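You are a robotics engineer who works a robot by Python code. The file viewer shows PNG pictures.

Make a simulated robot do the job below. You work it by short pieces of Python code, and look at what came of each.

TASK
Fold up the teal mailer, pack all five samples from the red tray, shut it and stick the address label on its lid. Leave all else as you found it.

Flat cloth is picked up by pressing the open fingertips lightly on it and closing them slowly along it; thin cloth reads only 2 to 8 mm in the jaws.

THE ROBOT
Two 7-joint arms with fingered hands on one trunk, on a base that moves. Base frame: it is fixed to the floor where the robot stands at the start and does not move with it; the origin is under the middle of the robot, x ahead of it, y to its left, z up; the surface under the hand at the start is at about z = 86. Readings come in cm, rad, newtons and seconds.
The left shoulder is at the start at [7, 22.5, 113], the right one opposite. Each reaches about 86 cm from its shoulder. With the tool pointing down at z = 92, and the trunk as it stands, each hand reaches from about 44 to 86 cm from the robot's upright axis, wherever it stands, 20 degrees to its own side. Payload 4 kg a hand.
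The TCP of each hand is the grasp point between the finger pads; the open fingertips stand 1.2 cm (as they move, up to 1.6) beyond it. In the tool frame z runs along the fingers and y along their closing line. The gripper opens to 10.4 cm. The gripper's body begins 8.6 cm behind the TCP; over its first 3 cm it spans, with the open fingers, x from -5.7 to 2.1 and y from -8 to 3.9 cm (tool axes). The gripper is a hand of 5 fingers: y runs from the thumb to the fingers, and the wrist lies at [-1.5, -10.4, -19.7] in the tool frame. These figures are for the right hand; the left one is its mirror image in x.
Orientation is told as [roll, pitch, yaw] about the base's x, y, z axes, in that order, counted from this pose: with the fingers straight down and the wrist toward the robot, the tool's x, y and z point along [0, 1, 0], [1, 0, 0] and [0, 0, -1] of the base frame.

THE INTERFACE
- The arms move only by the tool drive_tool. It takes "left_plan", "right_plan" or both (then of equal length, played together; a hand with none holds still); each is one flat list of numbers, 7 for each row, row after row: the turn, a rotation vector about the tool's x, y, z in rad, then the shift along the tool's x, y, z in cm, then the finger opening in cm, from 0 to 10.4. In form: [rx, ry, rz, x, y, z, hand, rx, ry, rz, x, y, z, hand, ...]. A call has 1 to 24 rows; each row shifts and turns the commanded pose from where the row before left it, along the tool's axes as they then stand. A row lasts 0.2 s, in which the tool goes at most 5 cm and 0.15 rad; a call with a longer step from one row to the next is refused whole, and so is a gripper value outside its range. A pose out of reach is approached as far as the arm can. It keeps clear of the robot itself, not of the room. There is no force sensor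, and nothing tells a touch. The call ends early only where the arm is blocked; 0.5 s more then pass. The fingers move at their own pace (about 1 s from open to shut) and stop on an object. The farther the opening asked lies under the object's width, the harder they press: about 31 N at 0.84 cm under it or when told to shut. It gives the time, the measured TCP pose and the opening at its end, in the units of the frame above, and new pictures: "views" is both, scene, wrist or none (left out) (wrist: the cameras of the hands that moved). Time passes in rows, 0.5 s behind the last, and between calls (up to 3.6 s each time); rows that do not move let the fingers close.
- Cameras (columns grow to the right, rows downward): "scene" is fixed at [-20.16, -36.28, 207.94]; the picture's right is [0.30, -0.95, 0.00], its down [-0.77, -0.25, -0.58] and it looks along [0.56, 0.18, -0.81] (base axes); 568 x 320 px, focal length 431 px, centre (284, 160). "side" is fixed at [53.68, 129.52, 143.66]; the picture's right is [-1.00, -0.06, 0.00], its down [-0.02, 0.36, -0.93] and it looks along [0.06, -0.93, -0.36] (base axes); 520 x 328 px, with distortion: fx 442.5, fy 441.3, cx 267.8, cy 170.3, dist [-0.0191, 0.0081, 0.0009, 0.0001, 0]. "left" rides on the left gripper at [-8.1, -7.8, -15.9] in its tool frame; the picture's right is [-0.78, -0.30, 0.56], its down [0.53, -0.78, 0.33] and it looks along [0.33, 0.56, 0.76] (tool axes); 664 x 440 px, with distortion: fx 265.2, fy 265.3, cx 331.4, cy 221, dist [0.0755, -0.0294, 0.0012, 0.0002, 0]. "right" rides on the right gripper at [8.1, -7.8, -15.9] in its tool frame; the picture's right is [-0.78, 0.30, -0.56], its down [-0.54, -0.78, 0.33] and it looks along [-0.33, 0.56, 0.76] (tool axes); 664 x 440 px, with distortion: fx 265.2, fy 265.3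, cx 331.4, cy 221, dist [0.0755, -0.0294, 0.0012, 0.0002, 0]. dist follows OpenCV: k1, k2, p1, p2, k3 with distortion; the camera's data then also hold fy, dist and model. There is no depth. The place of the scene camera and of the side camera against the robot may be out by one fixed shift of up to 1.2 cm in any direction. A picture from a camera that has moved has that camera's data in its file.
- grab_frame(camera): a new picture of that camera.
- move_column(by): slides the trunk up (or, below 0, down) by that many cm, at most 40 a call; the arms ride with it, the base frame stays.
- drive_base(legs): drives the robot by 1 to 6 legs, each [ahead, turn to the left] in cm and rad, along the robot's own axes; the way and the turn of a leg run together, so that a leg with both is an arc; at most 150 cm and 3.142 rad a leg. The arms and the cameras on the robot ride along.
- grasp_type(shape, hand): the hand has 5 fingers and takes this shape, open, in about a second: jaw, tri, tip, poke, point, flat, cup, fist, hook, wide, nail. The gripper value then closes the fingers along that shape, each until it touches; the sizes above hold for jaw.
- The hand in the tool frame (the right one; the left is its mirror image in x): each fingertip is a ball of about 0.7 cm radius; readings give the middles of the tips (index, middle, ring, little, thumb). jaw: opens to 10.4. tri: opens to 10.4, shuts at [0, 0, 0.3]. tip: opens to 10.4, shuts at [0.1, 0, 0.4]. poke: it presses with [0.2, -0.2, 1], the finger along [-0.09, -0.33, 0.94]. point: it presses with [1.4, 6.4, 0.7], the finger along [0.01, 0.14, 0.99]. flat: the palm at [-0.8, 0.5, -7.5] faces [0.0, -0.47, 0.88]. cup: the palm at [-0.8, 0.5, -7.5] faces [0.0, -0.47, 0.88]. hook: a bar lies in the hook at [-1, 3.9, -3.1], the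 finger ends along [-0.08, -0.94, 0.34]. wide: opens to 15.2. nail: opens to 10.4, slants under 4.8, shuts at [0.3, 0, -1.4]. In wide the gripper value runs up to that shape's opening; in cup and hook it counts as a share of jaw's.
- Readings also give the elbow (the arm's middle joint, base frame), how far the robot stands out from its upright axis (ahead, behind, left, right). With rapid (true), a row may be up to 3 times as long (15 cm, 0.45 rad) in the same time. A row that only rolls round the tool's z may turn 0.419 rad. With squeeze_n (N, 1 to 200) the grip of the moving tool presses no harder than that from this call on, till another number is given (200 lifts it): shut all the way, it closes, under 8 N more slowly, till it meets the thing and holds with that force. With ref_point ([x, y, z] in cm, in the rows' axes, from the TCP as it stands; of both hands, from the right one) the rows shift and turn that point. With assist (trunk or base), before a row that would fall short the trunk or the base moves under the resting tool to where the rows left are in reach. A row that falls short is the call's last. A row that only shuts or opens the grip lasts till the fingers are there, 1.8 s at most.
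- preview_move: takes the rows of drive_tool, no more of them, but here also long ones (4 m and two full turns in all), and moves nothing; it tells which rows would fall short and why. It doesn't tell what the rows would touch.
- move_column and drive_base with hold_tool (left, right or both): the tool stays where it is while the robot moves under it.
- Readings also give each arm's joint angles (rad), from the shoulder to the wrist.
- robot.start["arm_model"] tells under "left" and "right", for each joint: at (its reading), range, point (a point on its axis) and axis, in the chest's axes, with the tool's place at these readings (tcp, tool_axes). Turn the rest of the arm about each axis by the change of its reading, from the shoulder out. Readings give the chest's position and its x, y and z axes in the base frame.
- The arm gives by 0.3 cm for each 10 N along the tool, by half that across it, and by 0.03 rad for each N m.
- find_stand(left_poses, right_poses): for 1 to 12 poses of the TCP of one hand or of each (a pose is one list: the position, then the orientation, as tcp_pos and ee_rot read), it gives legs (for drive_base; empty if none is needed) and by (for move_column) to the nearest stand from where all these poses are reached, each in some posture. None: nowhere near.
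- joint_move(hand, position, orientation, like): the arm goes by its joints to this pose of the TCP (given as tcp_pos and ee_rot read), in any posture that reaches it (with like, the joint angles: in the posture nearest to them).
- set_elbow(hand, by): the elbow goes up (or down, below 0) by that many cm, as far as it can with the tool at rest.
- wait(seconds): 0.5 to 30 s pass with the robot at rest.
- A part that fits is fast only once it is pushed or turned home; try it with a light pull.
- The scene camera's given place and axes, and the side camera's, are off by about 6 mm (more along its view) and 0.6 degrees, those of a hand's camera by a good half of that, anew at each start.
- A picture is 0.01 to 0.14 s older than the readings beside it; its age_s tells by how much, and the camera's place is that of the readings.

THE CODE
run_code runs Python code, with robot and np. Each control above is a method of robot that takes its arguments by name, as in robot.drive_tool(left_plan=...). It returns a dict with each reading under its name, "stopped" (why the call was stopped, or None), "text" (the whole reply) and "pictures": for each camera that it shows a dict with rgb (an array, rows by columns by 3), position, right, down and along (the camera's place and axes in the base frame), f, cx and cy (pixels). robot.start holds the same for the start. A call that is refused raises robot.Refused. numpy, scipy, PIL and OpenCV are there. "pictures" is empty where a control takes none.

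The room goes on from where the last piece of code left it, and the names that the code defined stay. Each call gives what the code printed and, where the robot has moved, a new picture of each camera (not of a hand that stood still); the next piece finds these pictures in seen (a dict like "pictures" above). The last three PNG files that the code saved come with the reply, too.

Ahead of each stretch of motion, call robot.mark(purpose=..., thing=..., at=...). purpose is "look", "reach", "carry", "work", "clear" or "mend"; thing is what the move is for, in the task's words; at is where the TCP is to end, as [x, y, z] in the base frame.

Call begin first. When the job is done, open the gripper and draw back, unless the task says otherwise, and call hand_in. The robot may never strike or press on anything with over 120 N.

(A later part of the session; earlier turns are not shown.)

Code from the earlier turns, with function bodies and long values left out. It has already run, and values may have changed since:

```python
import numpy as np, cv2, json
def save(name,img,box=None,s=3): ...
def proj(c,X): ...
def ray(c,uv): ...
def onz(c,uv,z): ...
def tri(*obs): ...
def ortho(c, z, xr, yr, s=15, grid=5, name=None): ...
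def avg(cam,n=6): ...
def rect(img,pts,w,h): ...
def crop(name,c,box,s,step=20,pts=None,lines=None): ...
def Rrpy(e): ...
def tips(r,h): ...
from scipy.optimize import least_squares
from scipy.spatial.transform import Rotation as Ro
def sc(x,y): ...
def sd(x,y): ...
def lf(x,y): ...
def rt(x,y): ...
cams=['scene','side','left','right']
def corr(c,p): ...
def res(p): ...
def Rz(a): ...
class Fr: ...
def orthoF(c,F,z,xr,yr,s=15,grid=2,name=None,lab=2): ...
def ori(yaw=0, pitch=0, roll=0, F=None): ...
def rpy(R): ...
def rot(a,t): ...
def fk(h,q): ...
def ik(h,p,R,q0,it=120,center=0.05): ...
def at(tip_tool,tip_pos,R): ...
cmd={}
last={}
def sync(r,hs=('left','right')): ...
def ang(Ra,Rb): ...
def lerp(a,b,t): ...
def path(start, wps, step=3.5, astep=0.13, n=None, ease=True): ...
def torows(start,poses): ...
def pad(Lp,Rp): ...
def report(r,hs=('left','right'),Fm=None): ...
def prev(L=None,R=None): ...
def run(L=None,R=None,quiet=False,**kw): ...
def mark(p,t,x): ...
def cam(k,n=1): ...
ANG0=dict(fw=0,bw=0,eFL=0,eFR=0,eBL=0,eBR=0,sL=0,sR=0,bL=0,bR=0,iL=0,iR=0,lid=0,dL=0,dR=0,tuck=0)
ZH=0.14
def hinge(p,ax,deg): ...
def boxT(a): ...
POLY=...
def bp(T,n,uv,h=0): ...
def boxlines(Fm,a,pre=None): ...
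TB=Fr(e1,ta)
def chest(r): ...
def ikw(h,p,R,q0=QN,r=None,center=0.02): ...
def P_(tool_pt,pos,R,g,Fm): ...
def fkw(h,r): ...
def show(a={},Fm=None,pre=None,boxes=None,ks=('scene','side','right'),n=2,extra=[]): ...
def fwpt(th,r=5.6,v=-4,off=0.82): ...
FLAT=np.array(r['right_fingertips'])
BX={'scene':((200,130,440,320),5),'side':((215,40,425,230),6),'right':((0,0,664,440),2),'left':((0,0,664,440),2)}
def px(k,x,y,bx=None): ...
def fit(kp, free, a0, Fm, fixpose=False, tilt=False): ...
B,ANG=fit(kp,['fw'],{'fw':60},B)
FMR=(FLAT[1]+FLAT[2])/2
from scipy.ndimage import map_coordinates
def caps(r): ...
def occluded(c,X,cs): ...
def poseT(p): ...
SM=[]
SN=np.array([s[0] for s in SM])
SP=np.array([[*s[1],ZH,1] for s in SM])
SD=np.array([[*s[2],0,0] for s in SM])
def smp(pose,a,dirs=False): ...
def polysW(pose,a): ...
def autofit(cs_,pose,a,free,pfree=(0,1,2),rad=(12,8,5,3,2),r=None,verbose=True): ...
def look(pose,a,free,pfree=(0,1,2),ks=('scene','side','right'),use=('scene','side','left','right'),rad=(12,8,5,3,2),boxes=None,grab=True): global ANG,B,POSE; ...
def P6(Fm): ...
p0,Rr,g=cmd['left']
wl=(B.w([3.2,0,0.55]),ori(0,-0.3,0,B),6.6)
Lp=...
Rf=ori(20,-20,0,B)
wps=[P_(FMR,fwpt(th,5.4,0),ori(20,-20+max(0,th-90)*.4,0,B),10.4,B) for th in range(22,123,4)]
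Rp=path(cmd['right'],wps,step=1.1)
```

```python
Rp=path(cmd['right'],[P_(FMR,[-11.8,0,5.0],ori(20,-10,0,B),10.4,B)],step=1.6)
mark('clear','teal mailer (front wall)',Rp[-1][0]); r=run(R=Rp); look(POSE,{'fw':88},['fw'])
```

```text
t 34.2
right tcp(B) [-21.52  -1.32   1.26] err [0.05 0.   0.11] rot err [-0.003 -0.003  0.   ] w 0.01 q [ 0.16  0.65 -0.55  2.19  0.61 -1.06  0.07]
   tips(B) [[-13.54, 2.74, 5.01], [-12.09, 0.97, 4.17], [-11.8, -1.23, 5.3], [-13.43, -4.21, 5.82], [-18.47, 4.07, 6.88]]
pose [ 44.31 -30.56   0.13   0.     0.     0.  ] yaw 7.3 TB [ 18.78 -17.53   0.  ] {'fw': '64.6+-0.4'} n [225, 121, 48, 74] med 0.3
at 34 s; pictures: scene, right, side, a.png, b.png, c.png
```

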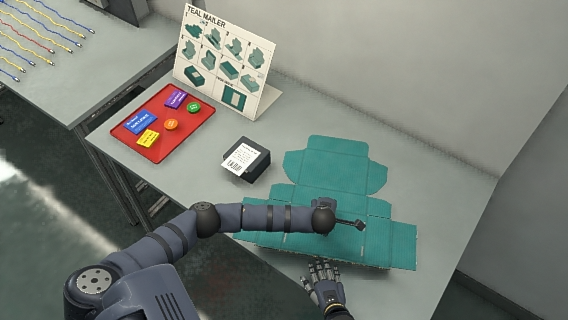

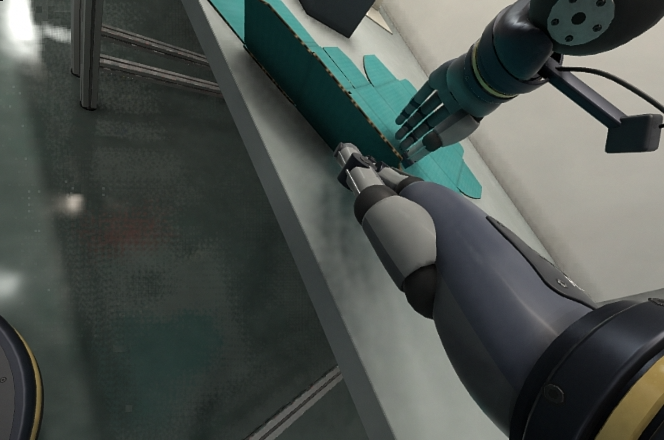

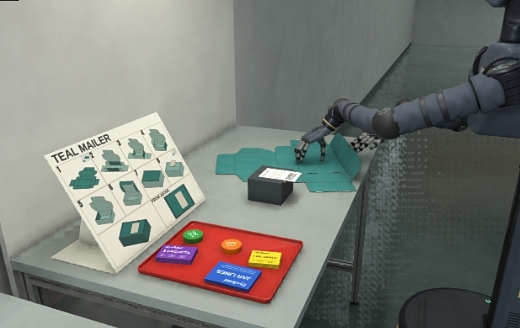

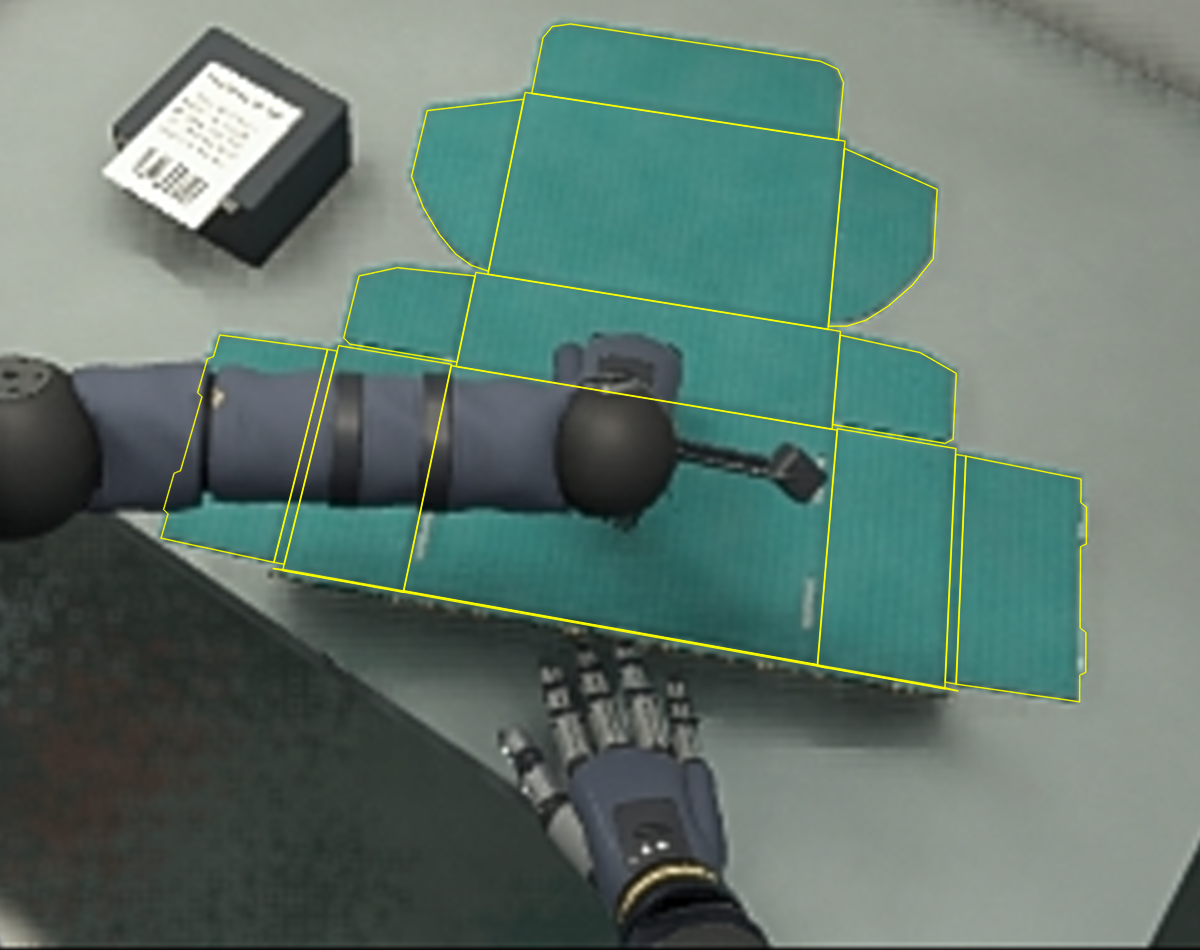

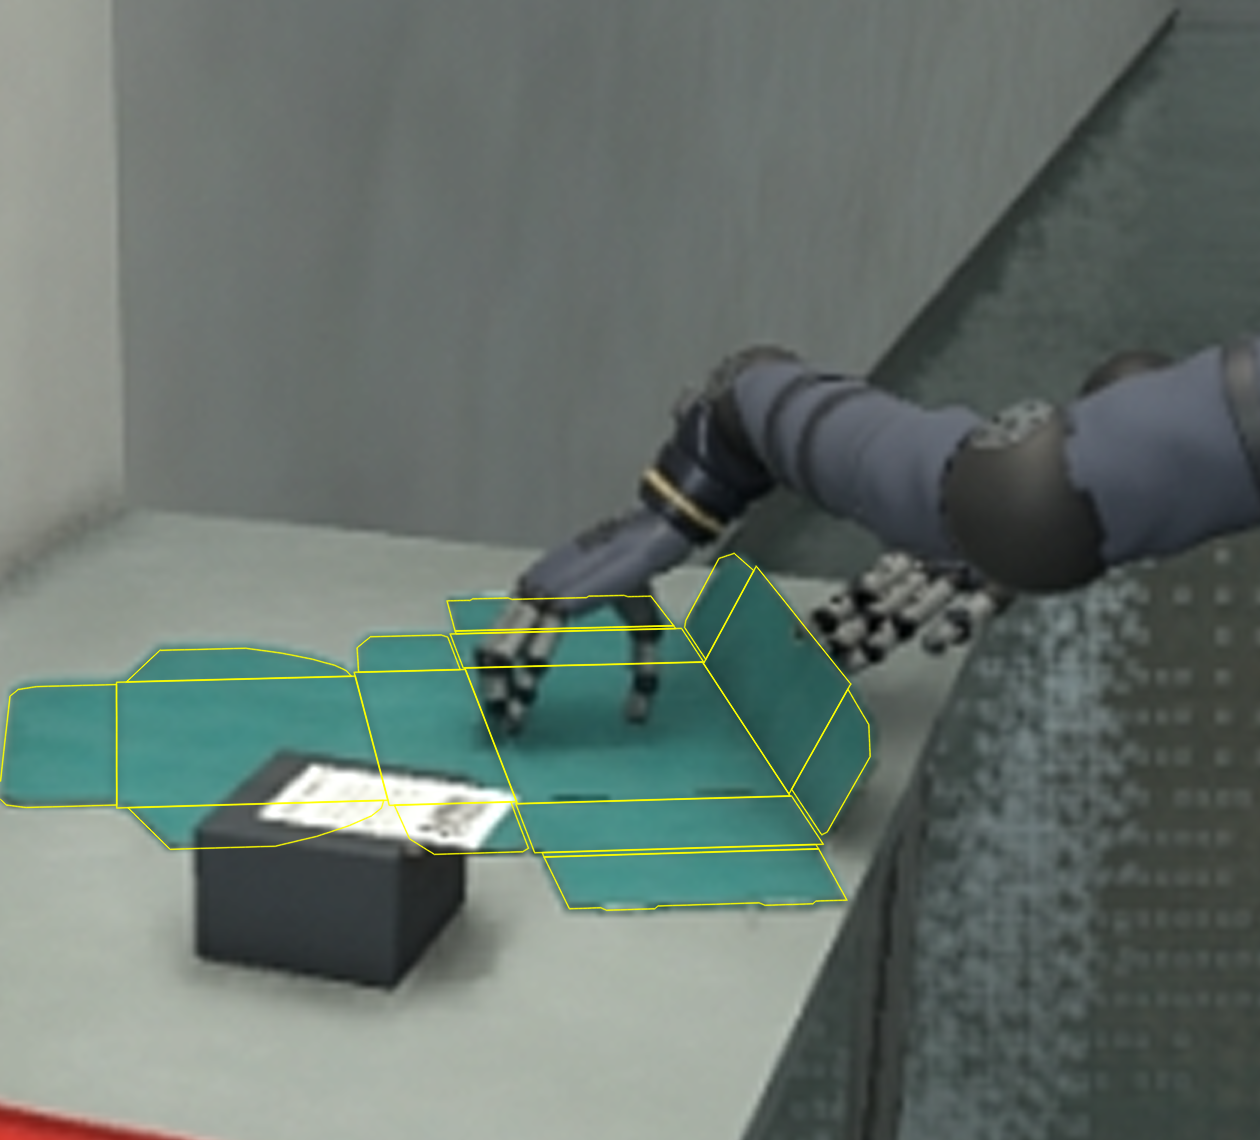

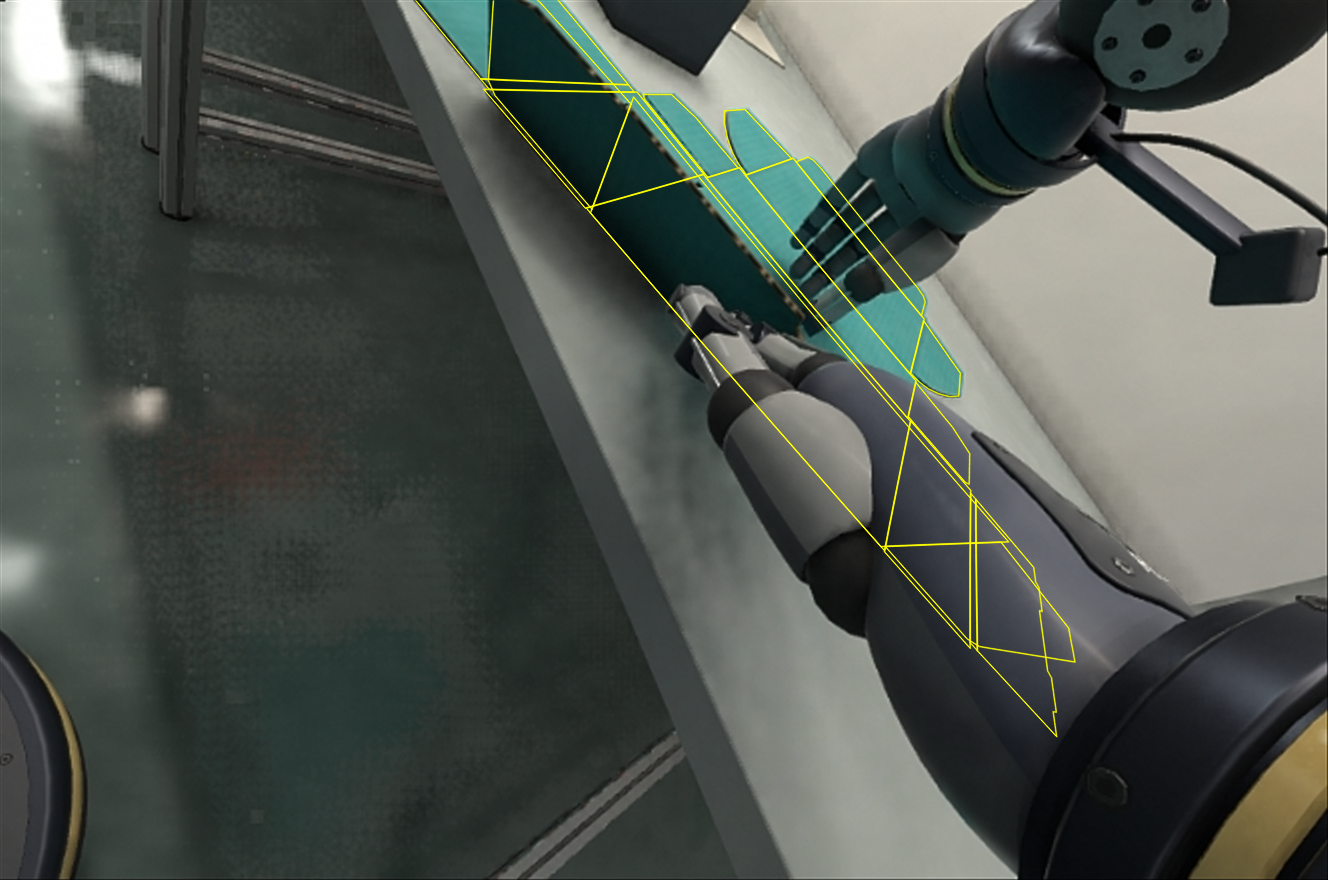

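```python
Rp=path(cmd['right'],[P_(FMR,[-13.4,0,3.6],ori(20,-12,0,B),10.4,B)],step=1.2)
r=run(R=Rp); look(POSE,ANG,['fw'],ks=(),rad=(5,3,2))
r=robot.wait(seconds=2); last['r']=r; report(r,['right']); print(r['right_fingertips']); look(POSE,ANG,['fw'],ks=('right',),rad=(5,3,2))
```

```text
t 35.2
right tcp(B) [-22.92  -1.28  -0.45] err [0.11 0.   0.13] rot err [-0.    -0.003  0.   ] w 0.01 q [ 0.06  0.7  -0.54  2.19  0.61 -0.94  0.04]
   tips(B) [[-15.08, 2.73, 3.62], [-13.33, 1.07, 3.22], [-13.32, -1.09, 3.95], [-14.99, -4.23, 4.33], [-20.06, 4.03, 5.34]]
pose [ 44.3  -30.52   0.13   0.     0.     0.  ] yaw 7.4 TB [ 18.76 -17.5    0.  ] {'fw': '60.7+-0.5'} n [171, 122, 43, 68] med 0.46
right tcp(B) [-22.92  -1.3   -0.46] err [0.11 0.01 0.12] rot err [-0.001 -0.001  0.   ] w 0.01 q [ 0.06  0.7  -0.54  2.19  0.61 -0.94  0.04]
   tips(B) [[-15.16, 2.73, 3.59], [-13.32, 1.05, 3.19], [-13.31, -1.12, 3.92], [-15.04, -4.21, 4.24], [-20.05, 4.01, 5.32]]
[[1.13, 9.32, -2.16], [-1.08, 10.36, -1.52], [-3.12, 9.8, -2.39], [-5.43, 7.24, -3.26], [4.0, 5.62, -4.72]]
pose [ 44.37 -30.52   0.13   0.     0.     0.  ] yaw 7.4 TB [ 18.83 -17.48   0.  ] {'fw': '60.2+-0.5'} n [145, 122, 51, 72] med 0.42
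at 37 s; pictures: scene, right, side, a.png
```

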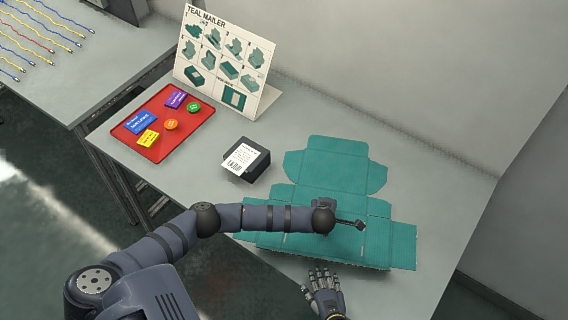

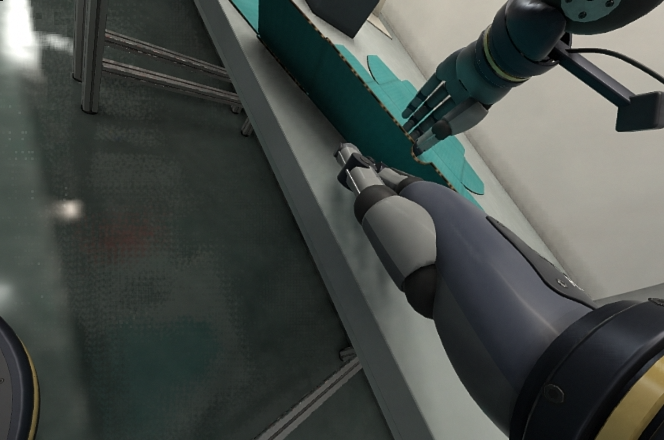

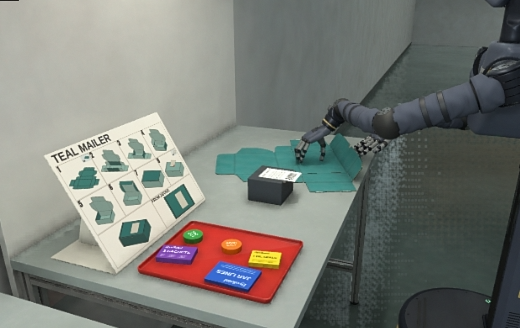

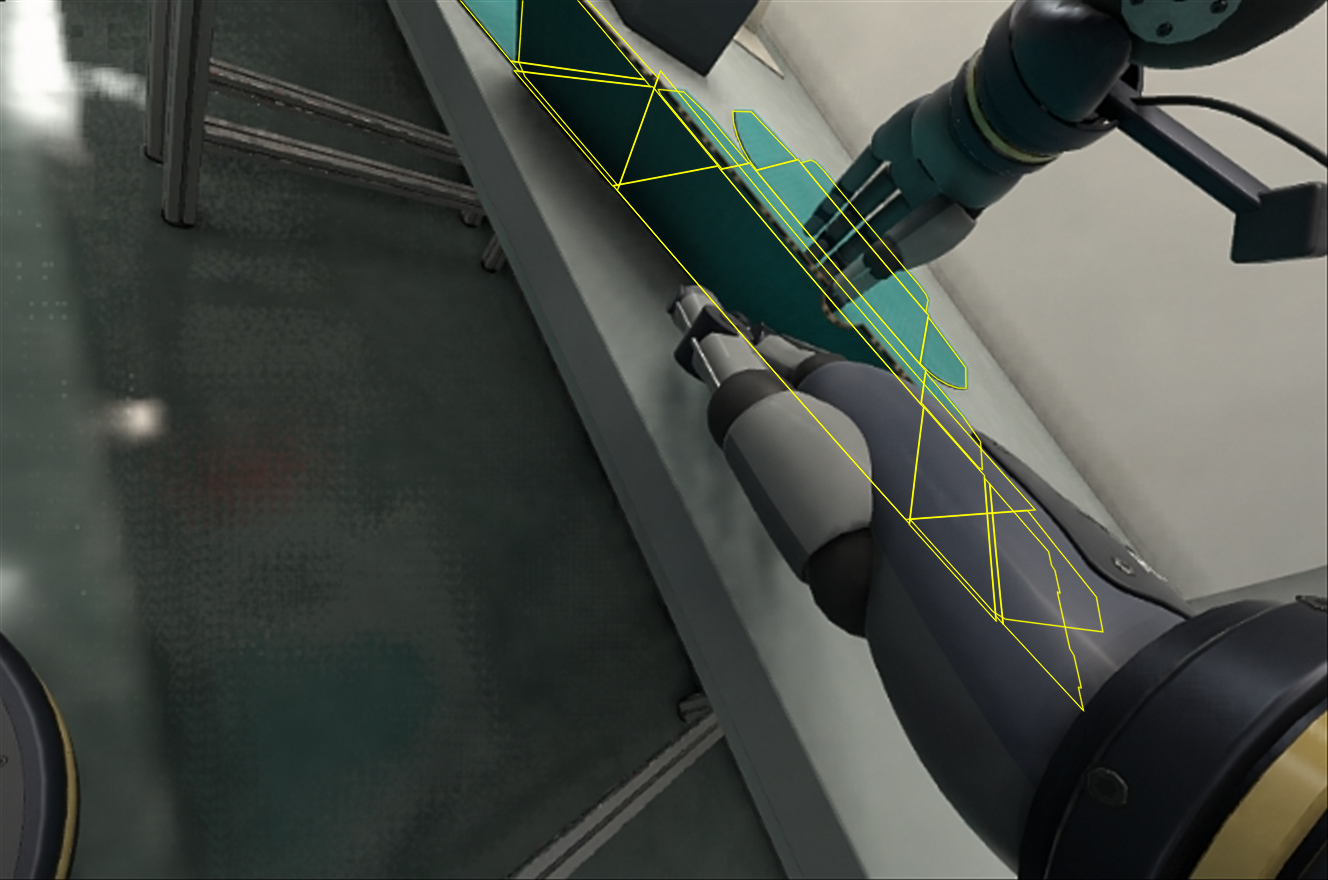

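```python
p0,Rr,g=cmd['left']
wl=(B.w([6.1,0,0.6]),ori(0,-0.3,0,B),6.6)
Lp=[(p0+[0,0,1.4],Rr,g),((p0+wl[0])/2+[0,0,1.7],wl[1],6.6),(wl[0]+[0,0,1.5],wl[1],6.6),(wl[0]+[0,0,.9],wl[1],6.6),(wl[0]+[0,0,.4],wl[1],6.6),wl]
mark('reach','teal mailer (hold it further back)',wl[0]); r=run(L=Lp)
wps=[P_(FMR,fwpt(th,5.4,0),ori(20,np.interp(th,[50,120,180],[-12,-5,12]),0,B),10.4,B) for th in range(52,181,4)]
wps.append((wps[-1][0]+[0,0,-.35],wps[-1][1],10.4))
Rp=path(cmd['right'],wps,step=1.3)
if prev(R=Rp):
    mark('work','teal mailer (crease the front wall flat)',Rp[-1][0]); r=run(R=Rp); report(r,['left']); look(POSE,{'fw':172},['fw'],ks=('left','side','right'))
```

```text
t 38.9
left tcp(B) [ 6.28 -0.07  1.45] err [ 0.18 -0.07  0.85] rot err [-0.001 -0.002  0.001] w 6.54 q [ 1.16  0.04 -1.36  0.96  0.48 -1.34  1.4 ]
   tips(B) [[10.16, -0.66, 1.04], [10.31, 1.04, 1.05], [10.34, 2.68, 1.49], [10.54, 4.2, 2.78], [2.06, 0.03, 1.18]]
PREVIEW(11 rows): every row is in reach
right fingertips at the last pose, as now bent (base frame): [[39.4, -28.3, 86.8], [41.2, -30.0, 86.0], [41.9, -32.0, 87.0], [41.0, -35.1, 88.4], [35.4, -27.3, 90.1]]
t 41.6
right tcp(B) [-13.08  -1.47   1.76] err [0.15 0.11 1.11] rot err [ 0.013 -0.078  0.007] w 0.01 q [ 0.61  0.4  -0.72  1.79  0.69 -1.44  0.05]
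   tips(B) [[-4.52, 2.99, 2.61], [-1.79, 1.77, 3.56], [-2.37, -0.92, 3.1], [-3.9, -3.79, 4.14], [-8.69, 4.49, 5.64]]
left tcp(B) [ 5.99 -0.12  1.61] err [-0.11 -0.12  1.01] rot err [-0.003 -0.002  0.003] w 6.4 q [ 1.16  0.03 -1.35  0.95  0.48 -1.34  1.4 ]
   tips(B) [[10.02, -0.73, 1.31], [10.02, 1.0, 1.2], [10.04, 2.64, 1.64], [10.24, 4.15, 2.93], [2.25, -0.25, 1.29]]
pose [ 46.67 -30.12   0.1    0.     0.     0.  ] yaw 5.5 TB [ 20.9  -16.41   0.  ] {'fw': '244.2+-0.6'} n [168, 117, 48, 25] med 0.39
at 42 s; pictures: scene, right, left, side, a.png, b.png, c.png
```

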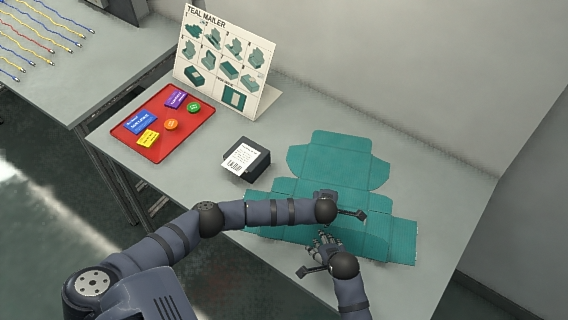

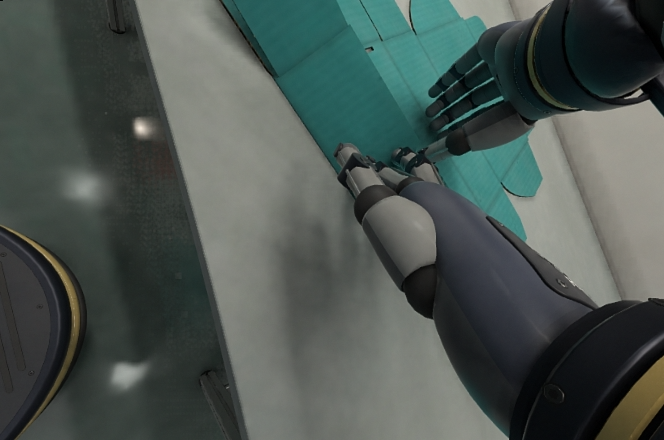

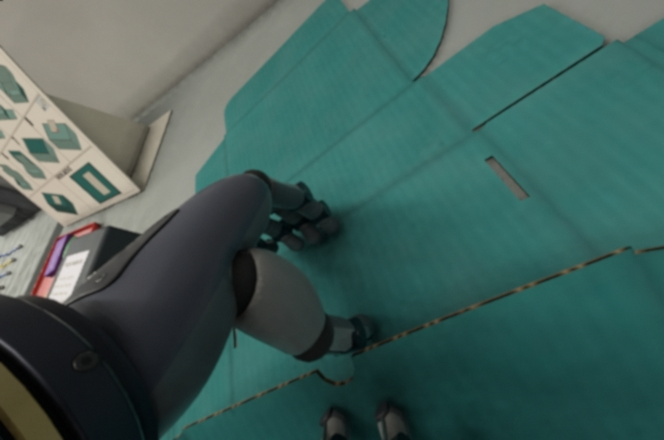

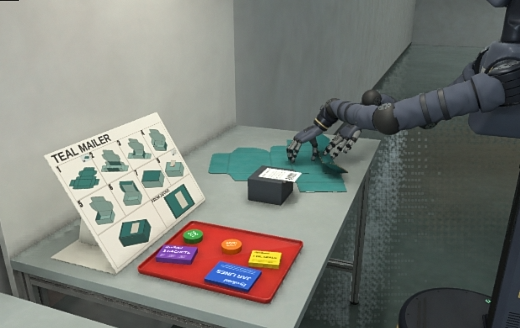

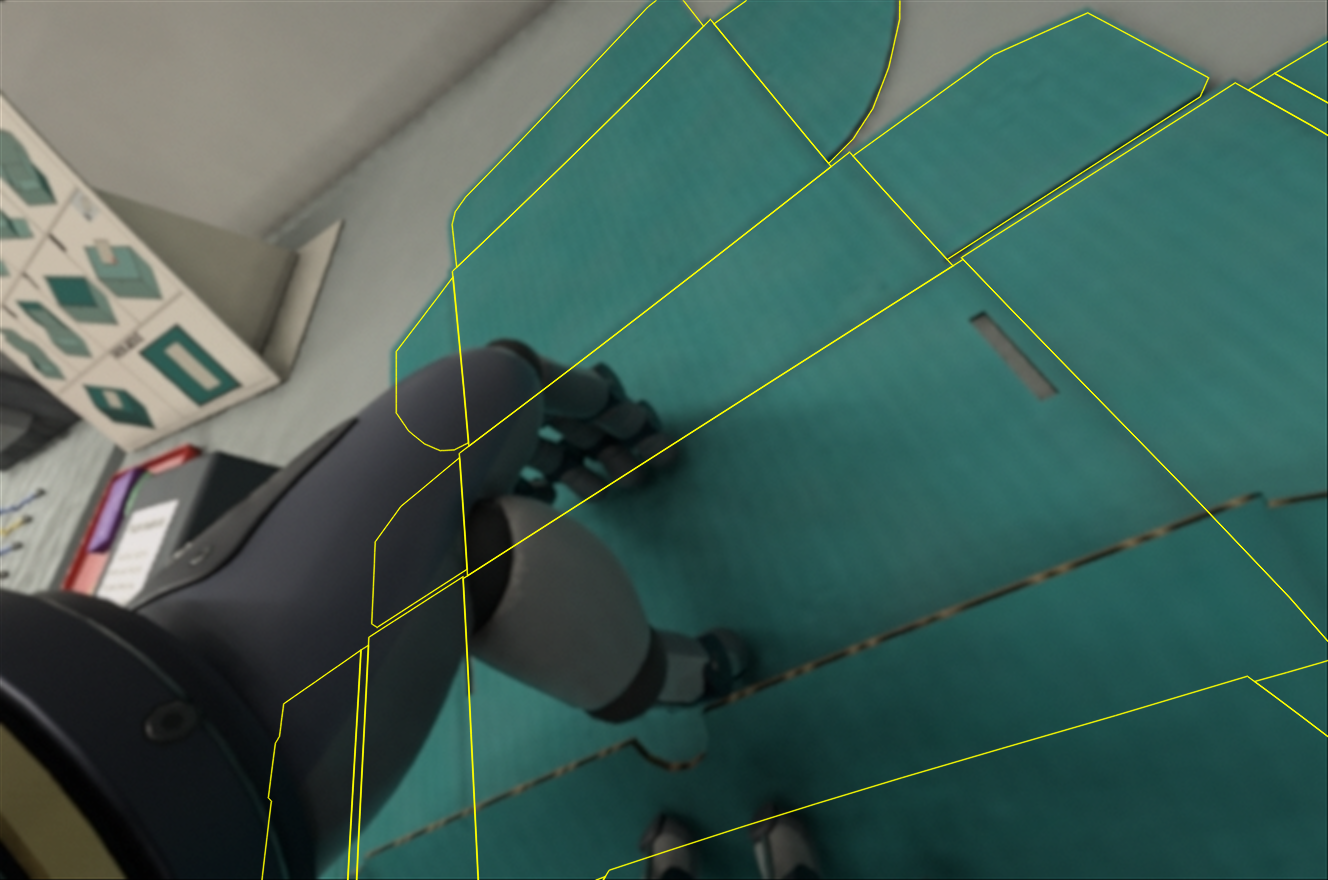

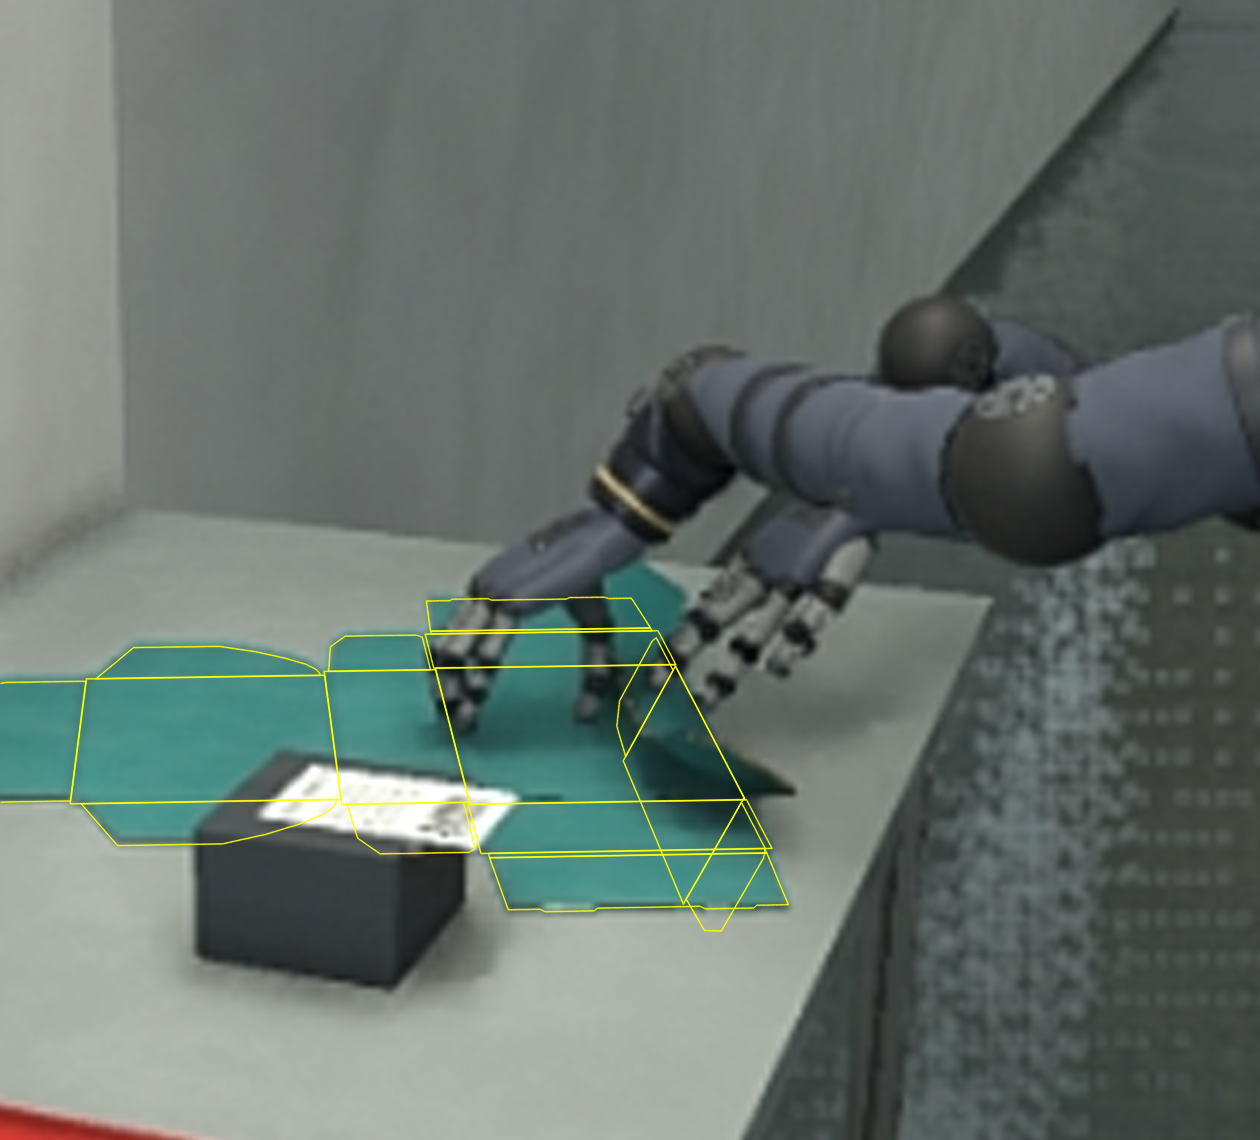

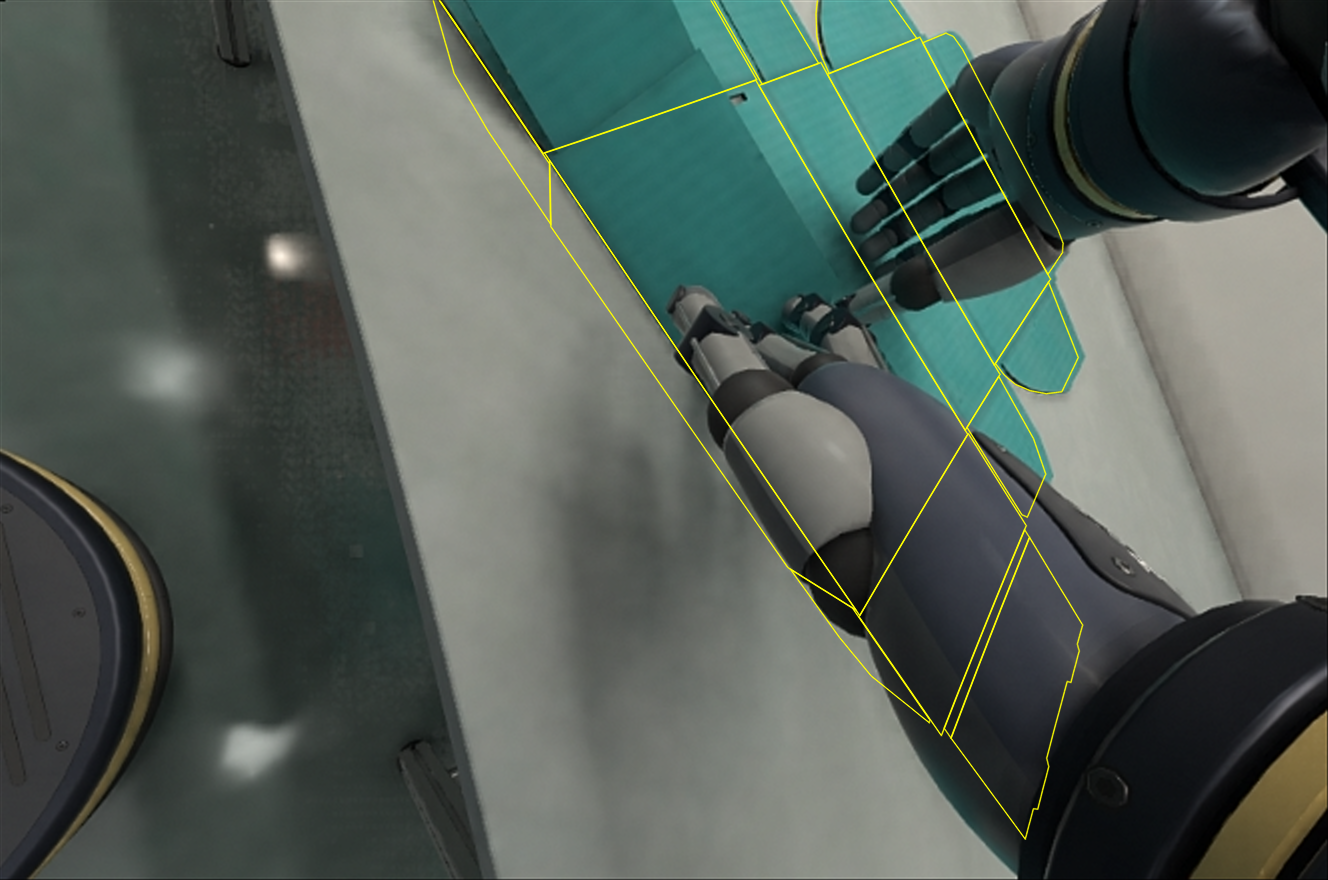

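```python
c=last['scene']; d=last['side']; e=last['right']; l=last['left']
kp=[(l,px('left',1258,494),'fw',(-15.75,-12.3)),(e,px('right',698,48),'fw',(-15.75,12.3)),(d,px('side',795,793),'eFL',(-8.7,19.8))]
B,ANG=fit(kp,['fw','eFL'],{'fw':140,'eFL':-20},B,fixpose=True)
ANG['eFR']=ANG['eFL']
report(last['r'])
crop('a.png',last['side'],(300,110,380,200),12,step=0)
crop('b.png',last['scene'],(230,190,430,290),7,step=0)
crop('c.png',last['right'],(180,0,420,200),5,step=0,lines=polysW(POSE,ANG))
```

```text
o [ 46.67 -30.12  86.  ] yaw 5.5 table frame [ 20.9  -16.41   0.  ] {'fw': 144.6, 'eFL': -25.8} res [5.6 0.6 0.1]
left tcp(B) [ 3.67 -0.11  1.61] err [-0.11 -0.12  1.01] rot err [-0.003 -0.002  0.003] w 6.4 q [ 1.16  0.03 -1.35  0.95  0.48 -1.34  1.4 ]
   tips(B) [[7.72, -0.58, 1.31], [7.66, 1.14, 1.2], [7.63, 2.79, 1.64], [7.78, 4.31, 2.93], [-0.06, -0.36, 1.29]]
right tcp(B) [-15.35  -2.08   1.76] err [0.14 0.11 1.11] rot err [ 0.015 -0.077  0.007] w 0.01 q [ 0.61  0.4  -0.72  1.79  0.69 -1.44  0.05]
   tips(B) [[-6.94, 2.66, 2.61], [-4.17, 1.53, 3.56], [-4.66, -1.17, 3.1], [-6.1, -4.1, 4.14], [-11.16, 4.02, 5.64]]
at 42 s; pictures: a.png, b.png, c.png
```

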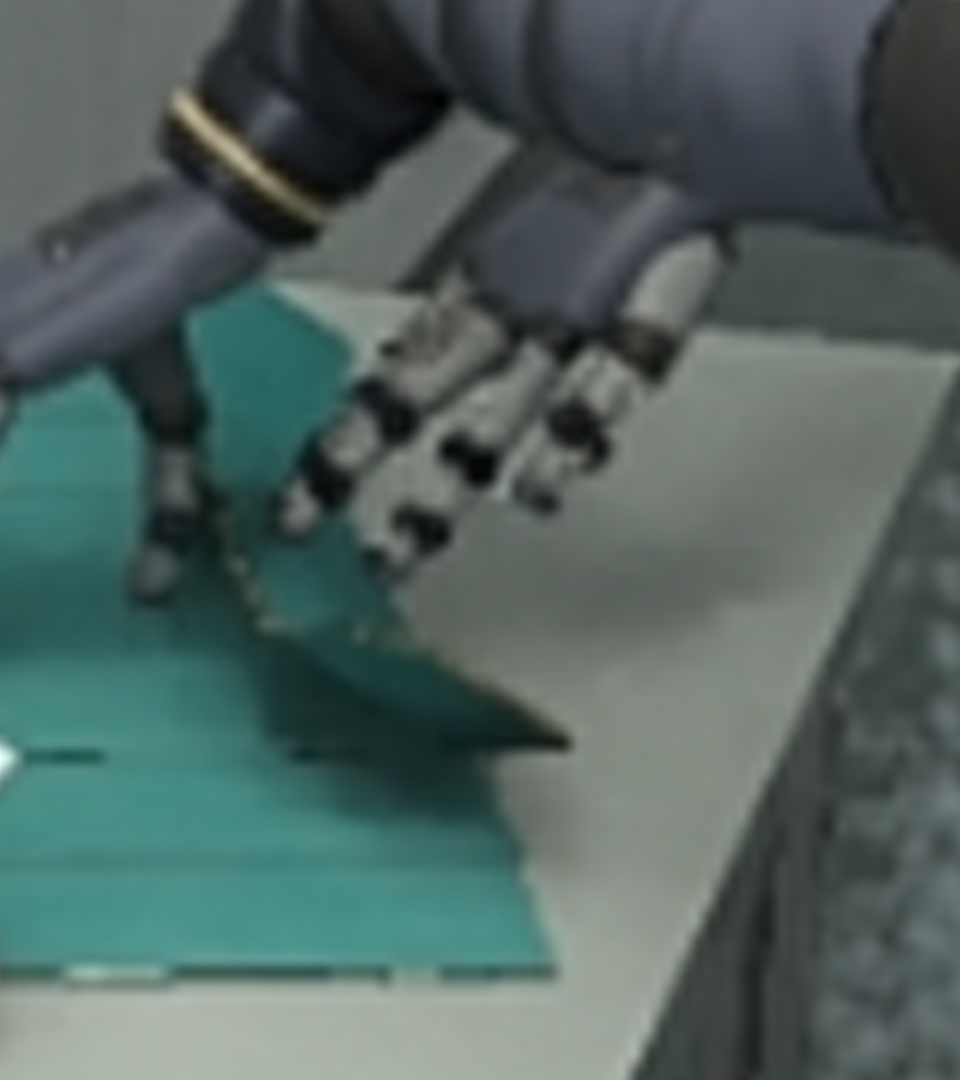

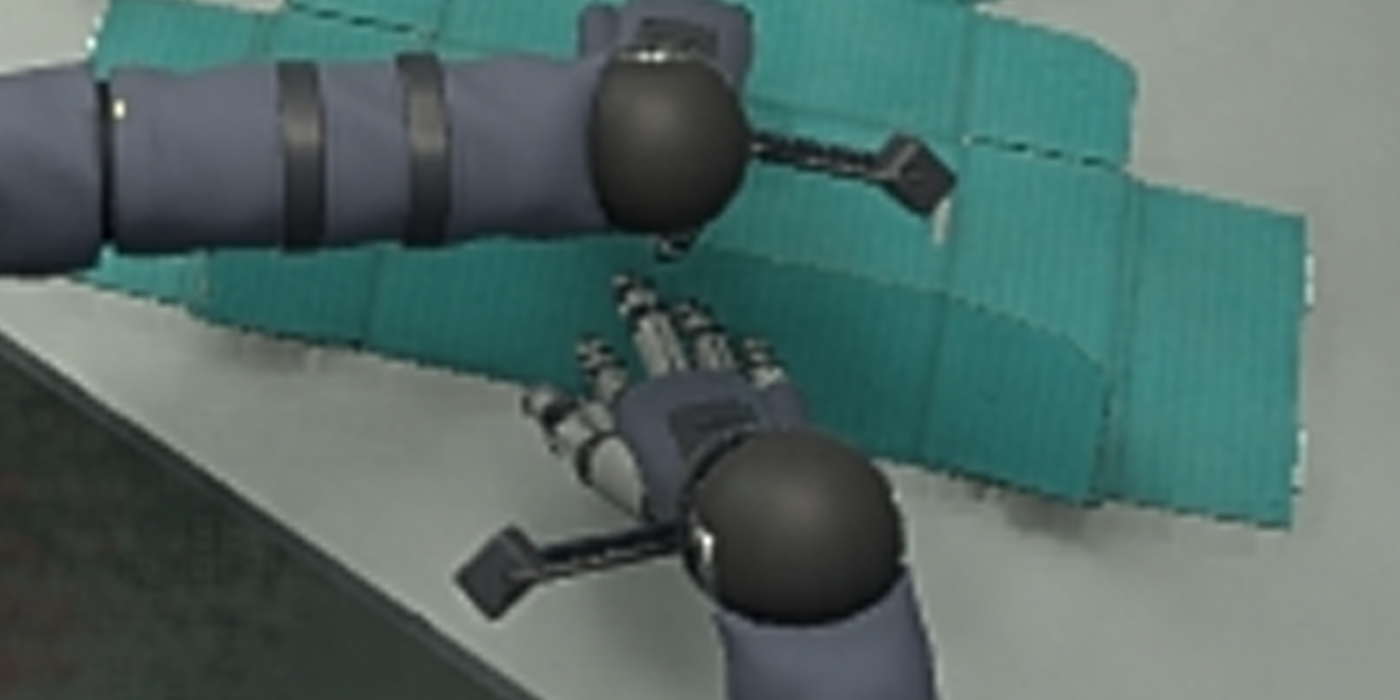

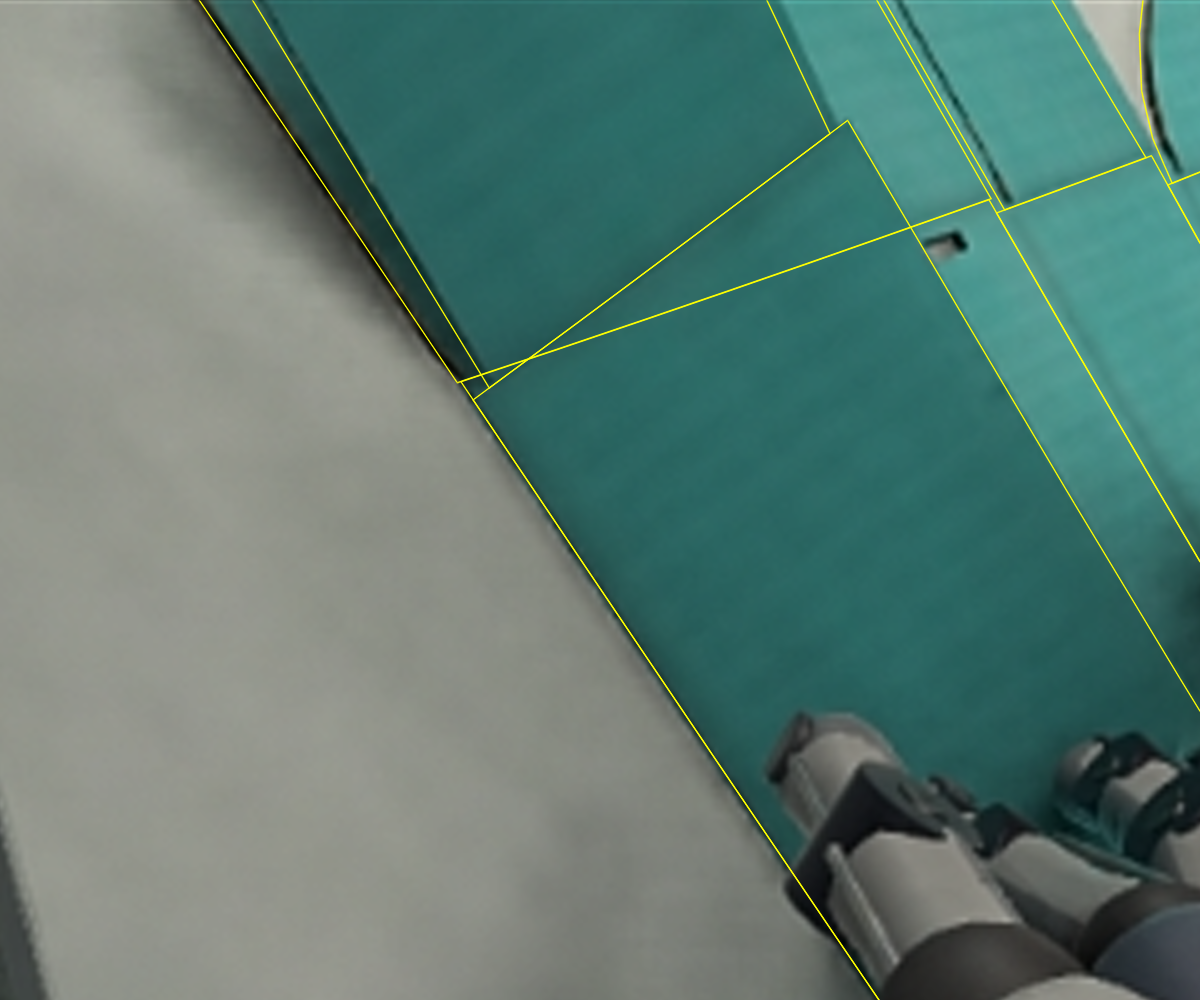

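```python
wps=[P_(FMR,fwpt(th,5.2,0),ori(20,np.interp(th,[50,120,180],[-12,-5,12]),0,B),10.4,B) for th in range(140,47,-4)]
Rp=path(cmd['right'],wps,step=1.6)
mark('clear','teal mailer (front wall)',Rp[-1][0]); r=run(R=Rp); look(POSE,{'fw':73,'eFL':-8,'eFR':-8},['fw','eFL','eFR'])
```

```text
t 43.7
right tcp(B) [-21.96  -1.3   -0.77] err [-0.07 -0.02 -0.04] rot err [-0.001 -0.001  0.003] w 0.01 q [ 0.17  0.61 -0.6   2.11  0.56 -0.98  0.09]
   tips(B) [[-14.17, 2.83, 3.26], [-12.26, 1.09, 3.36], [-12.28, -1.32, 3.59], [-14.09, -4.15, 3.99], [-19.1, 4.02, 5.01]]
pose [ 46.61 -30.18   0.1    0.     0.     0.  ] yaw 5.6 TB [ 20.86 -16.48   0.  ] {'fw': '78.7+-0.9', 'eFL': '-8.5+-1.0', 'eFR': '-13.0+-1.4'} n [167, 135, 50, 57] med 0.35
at 44 s; pictures: scene, right, left, side, a.png, b.png, c.png
```

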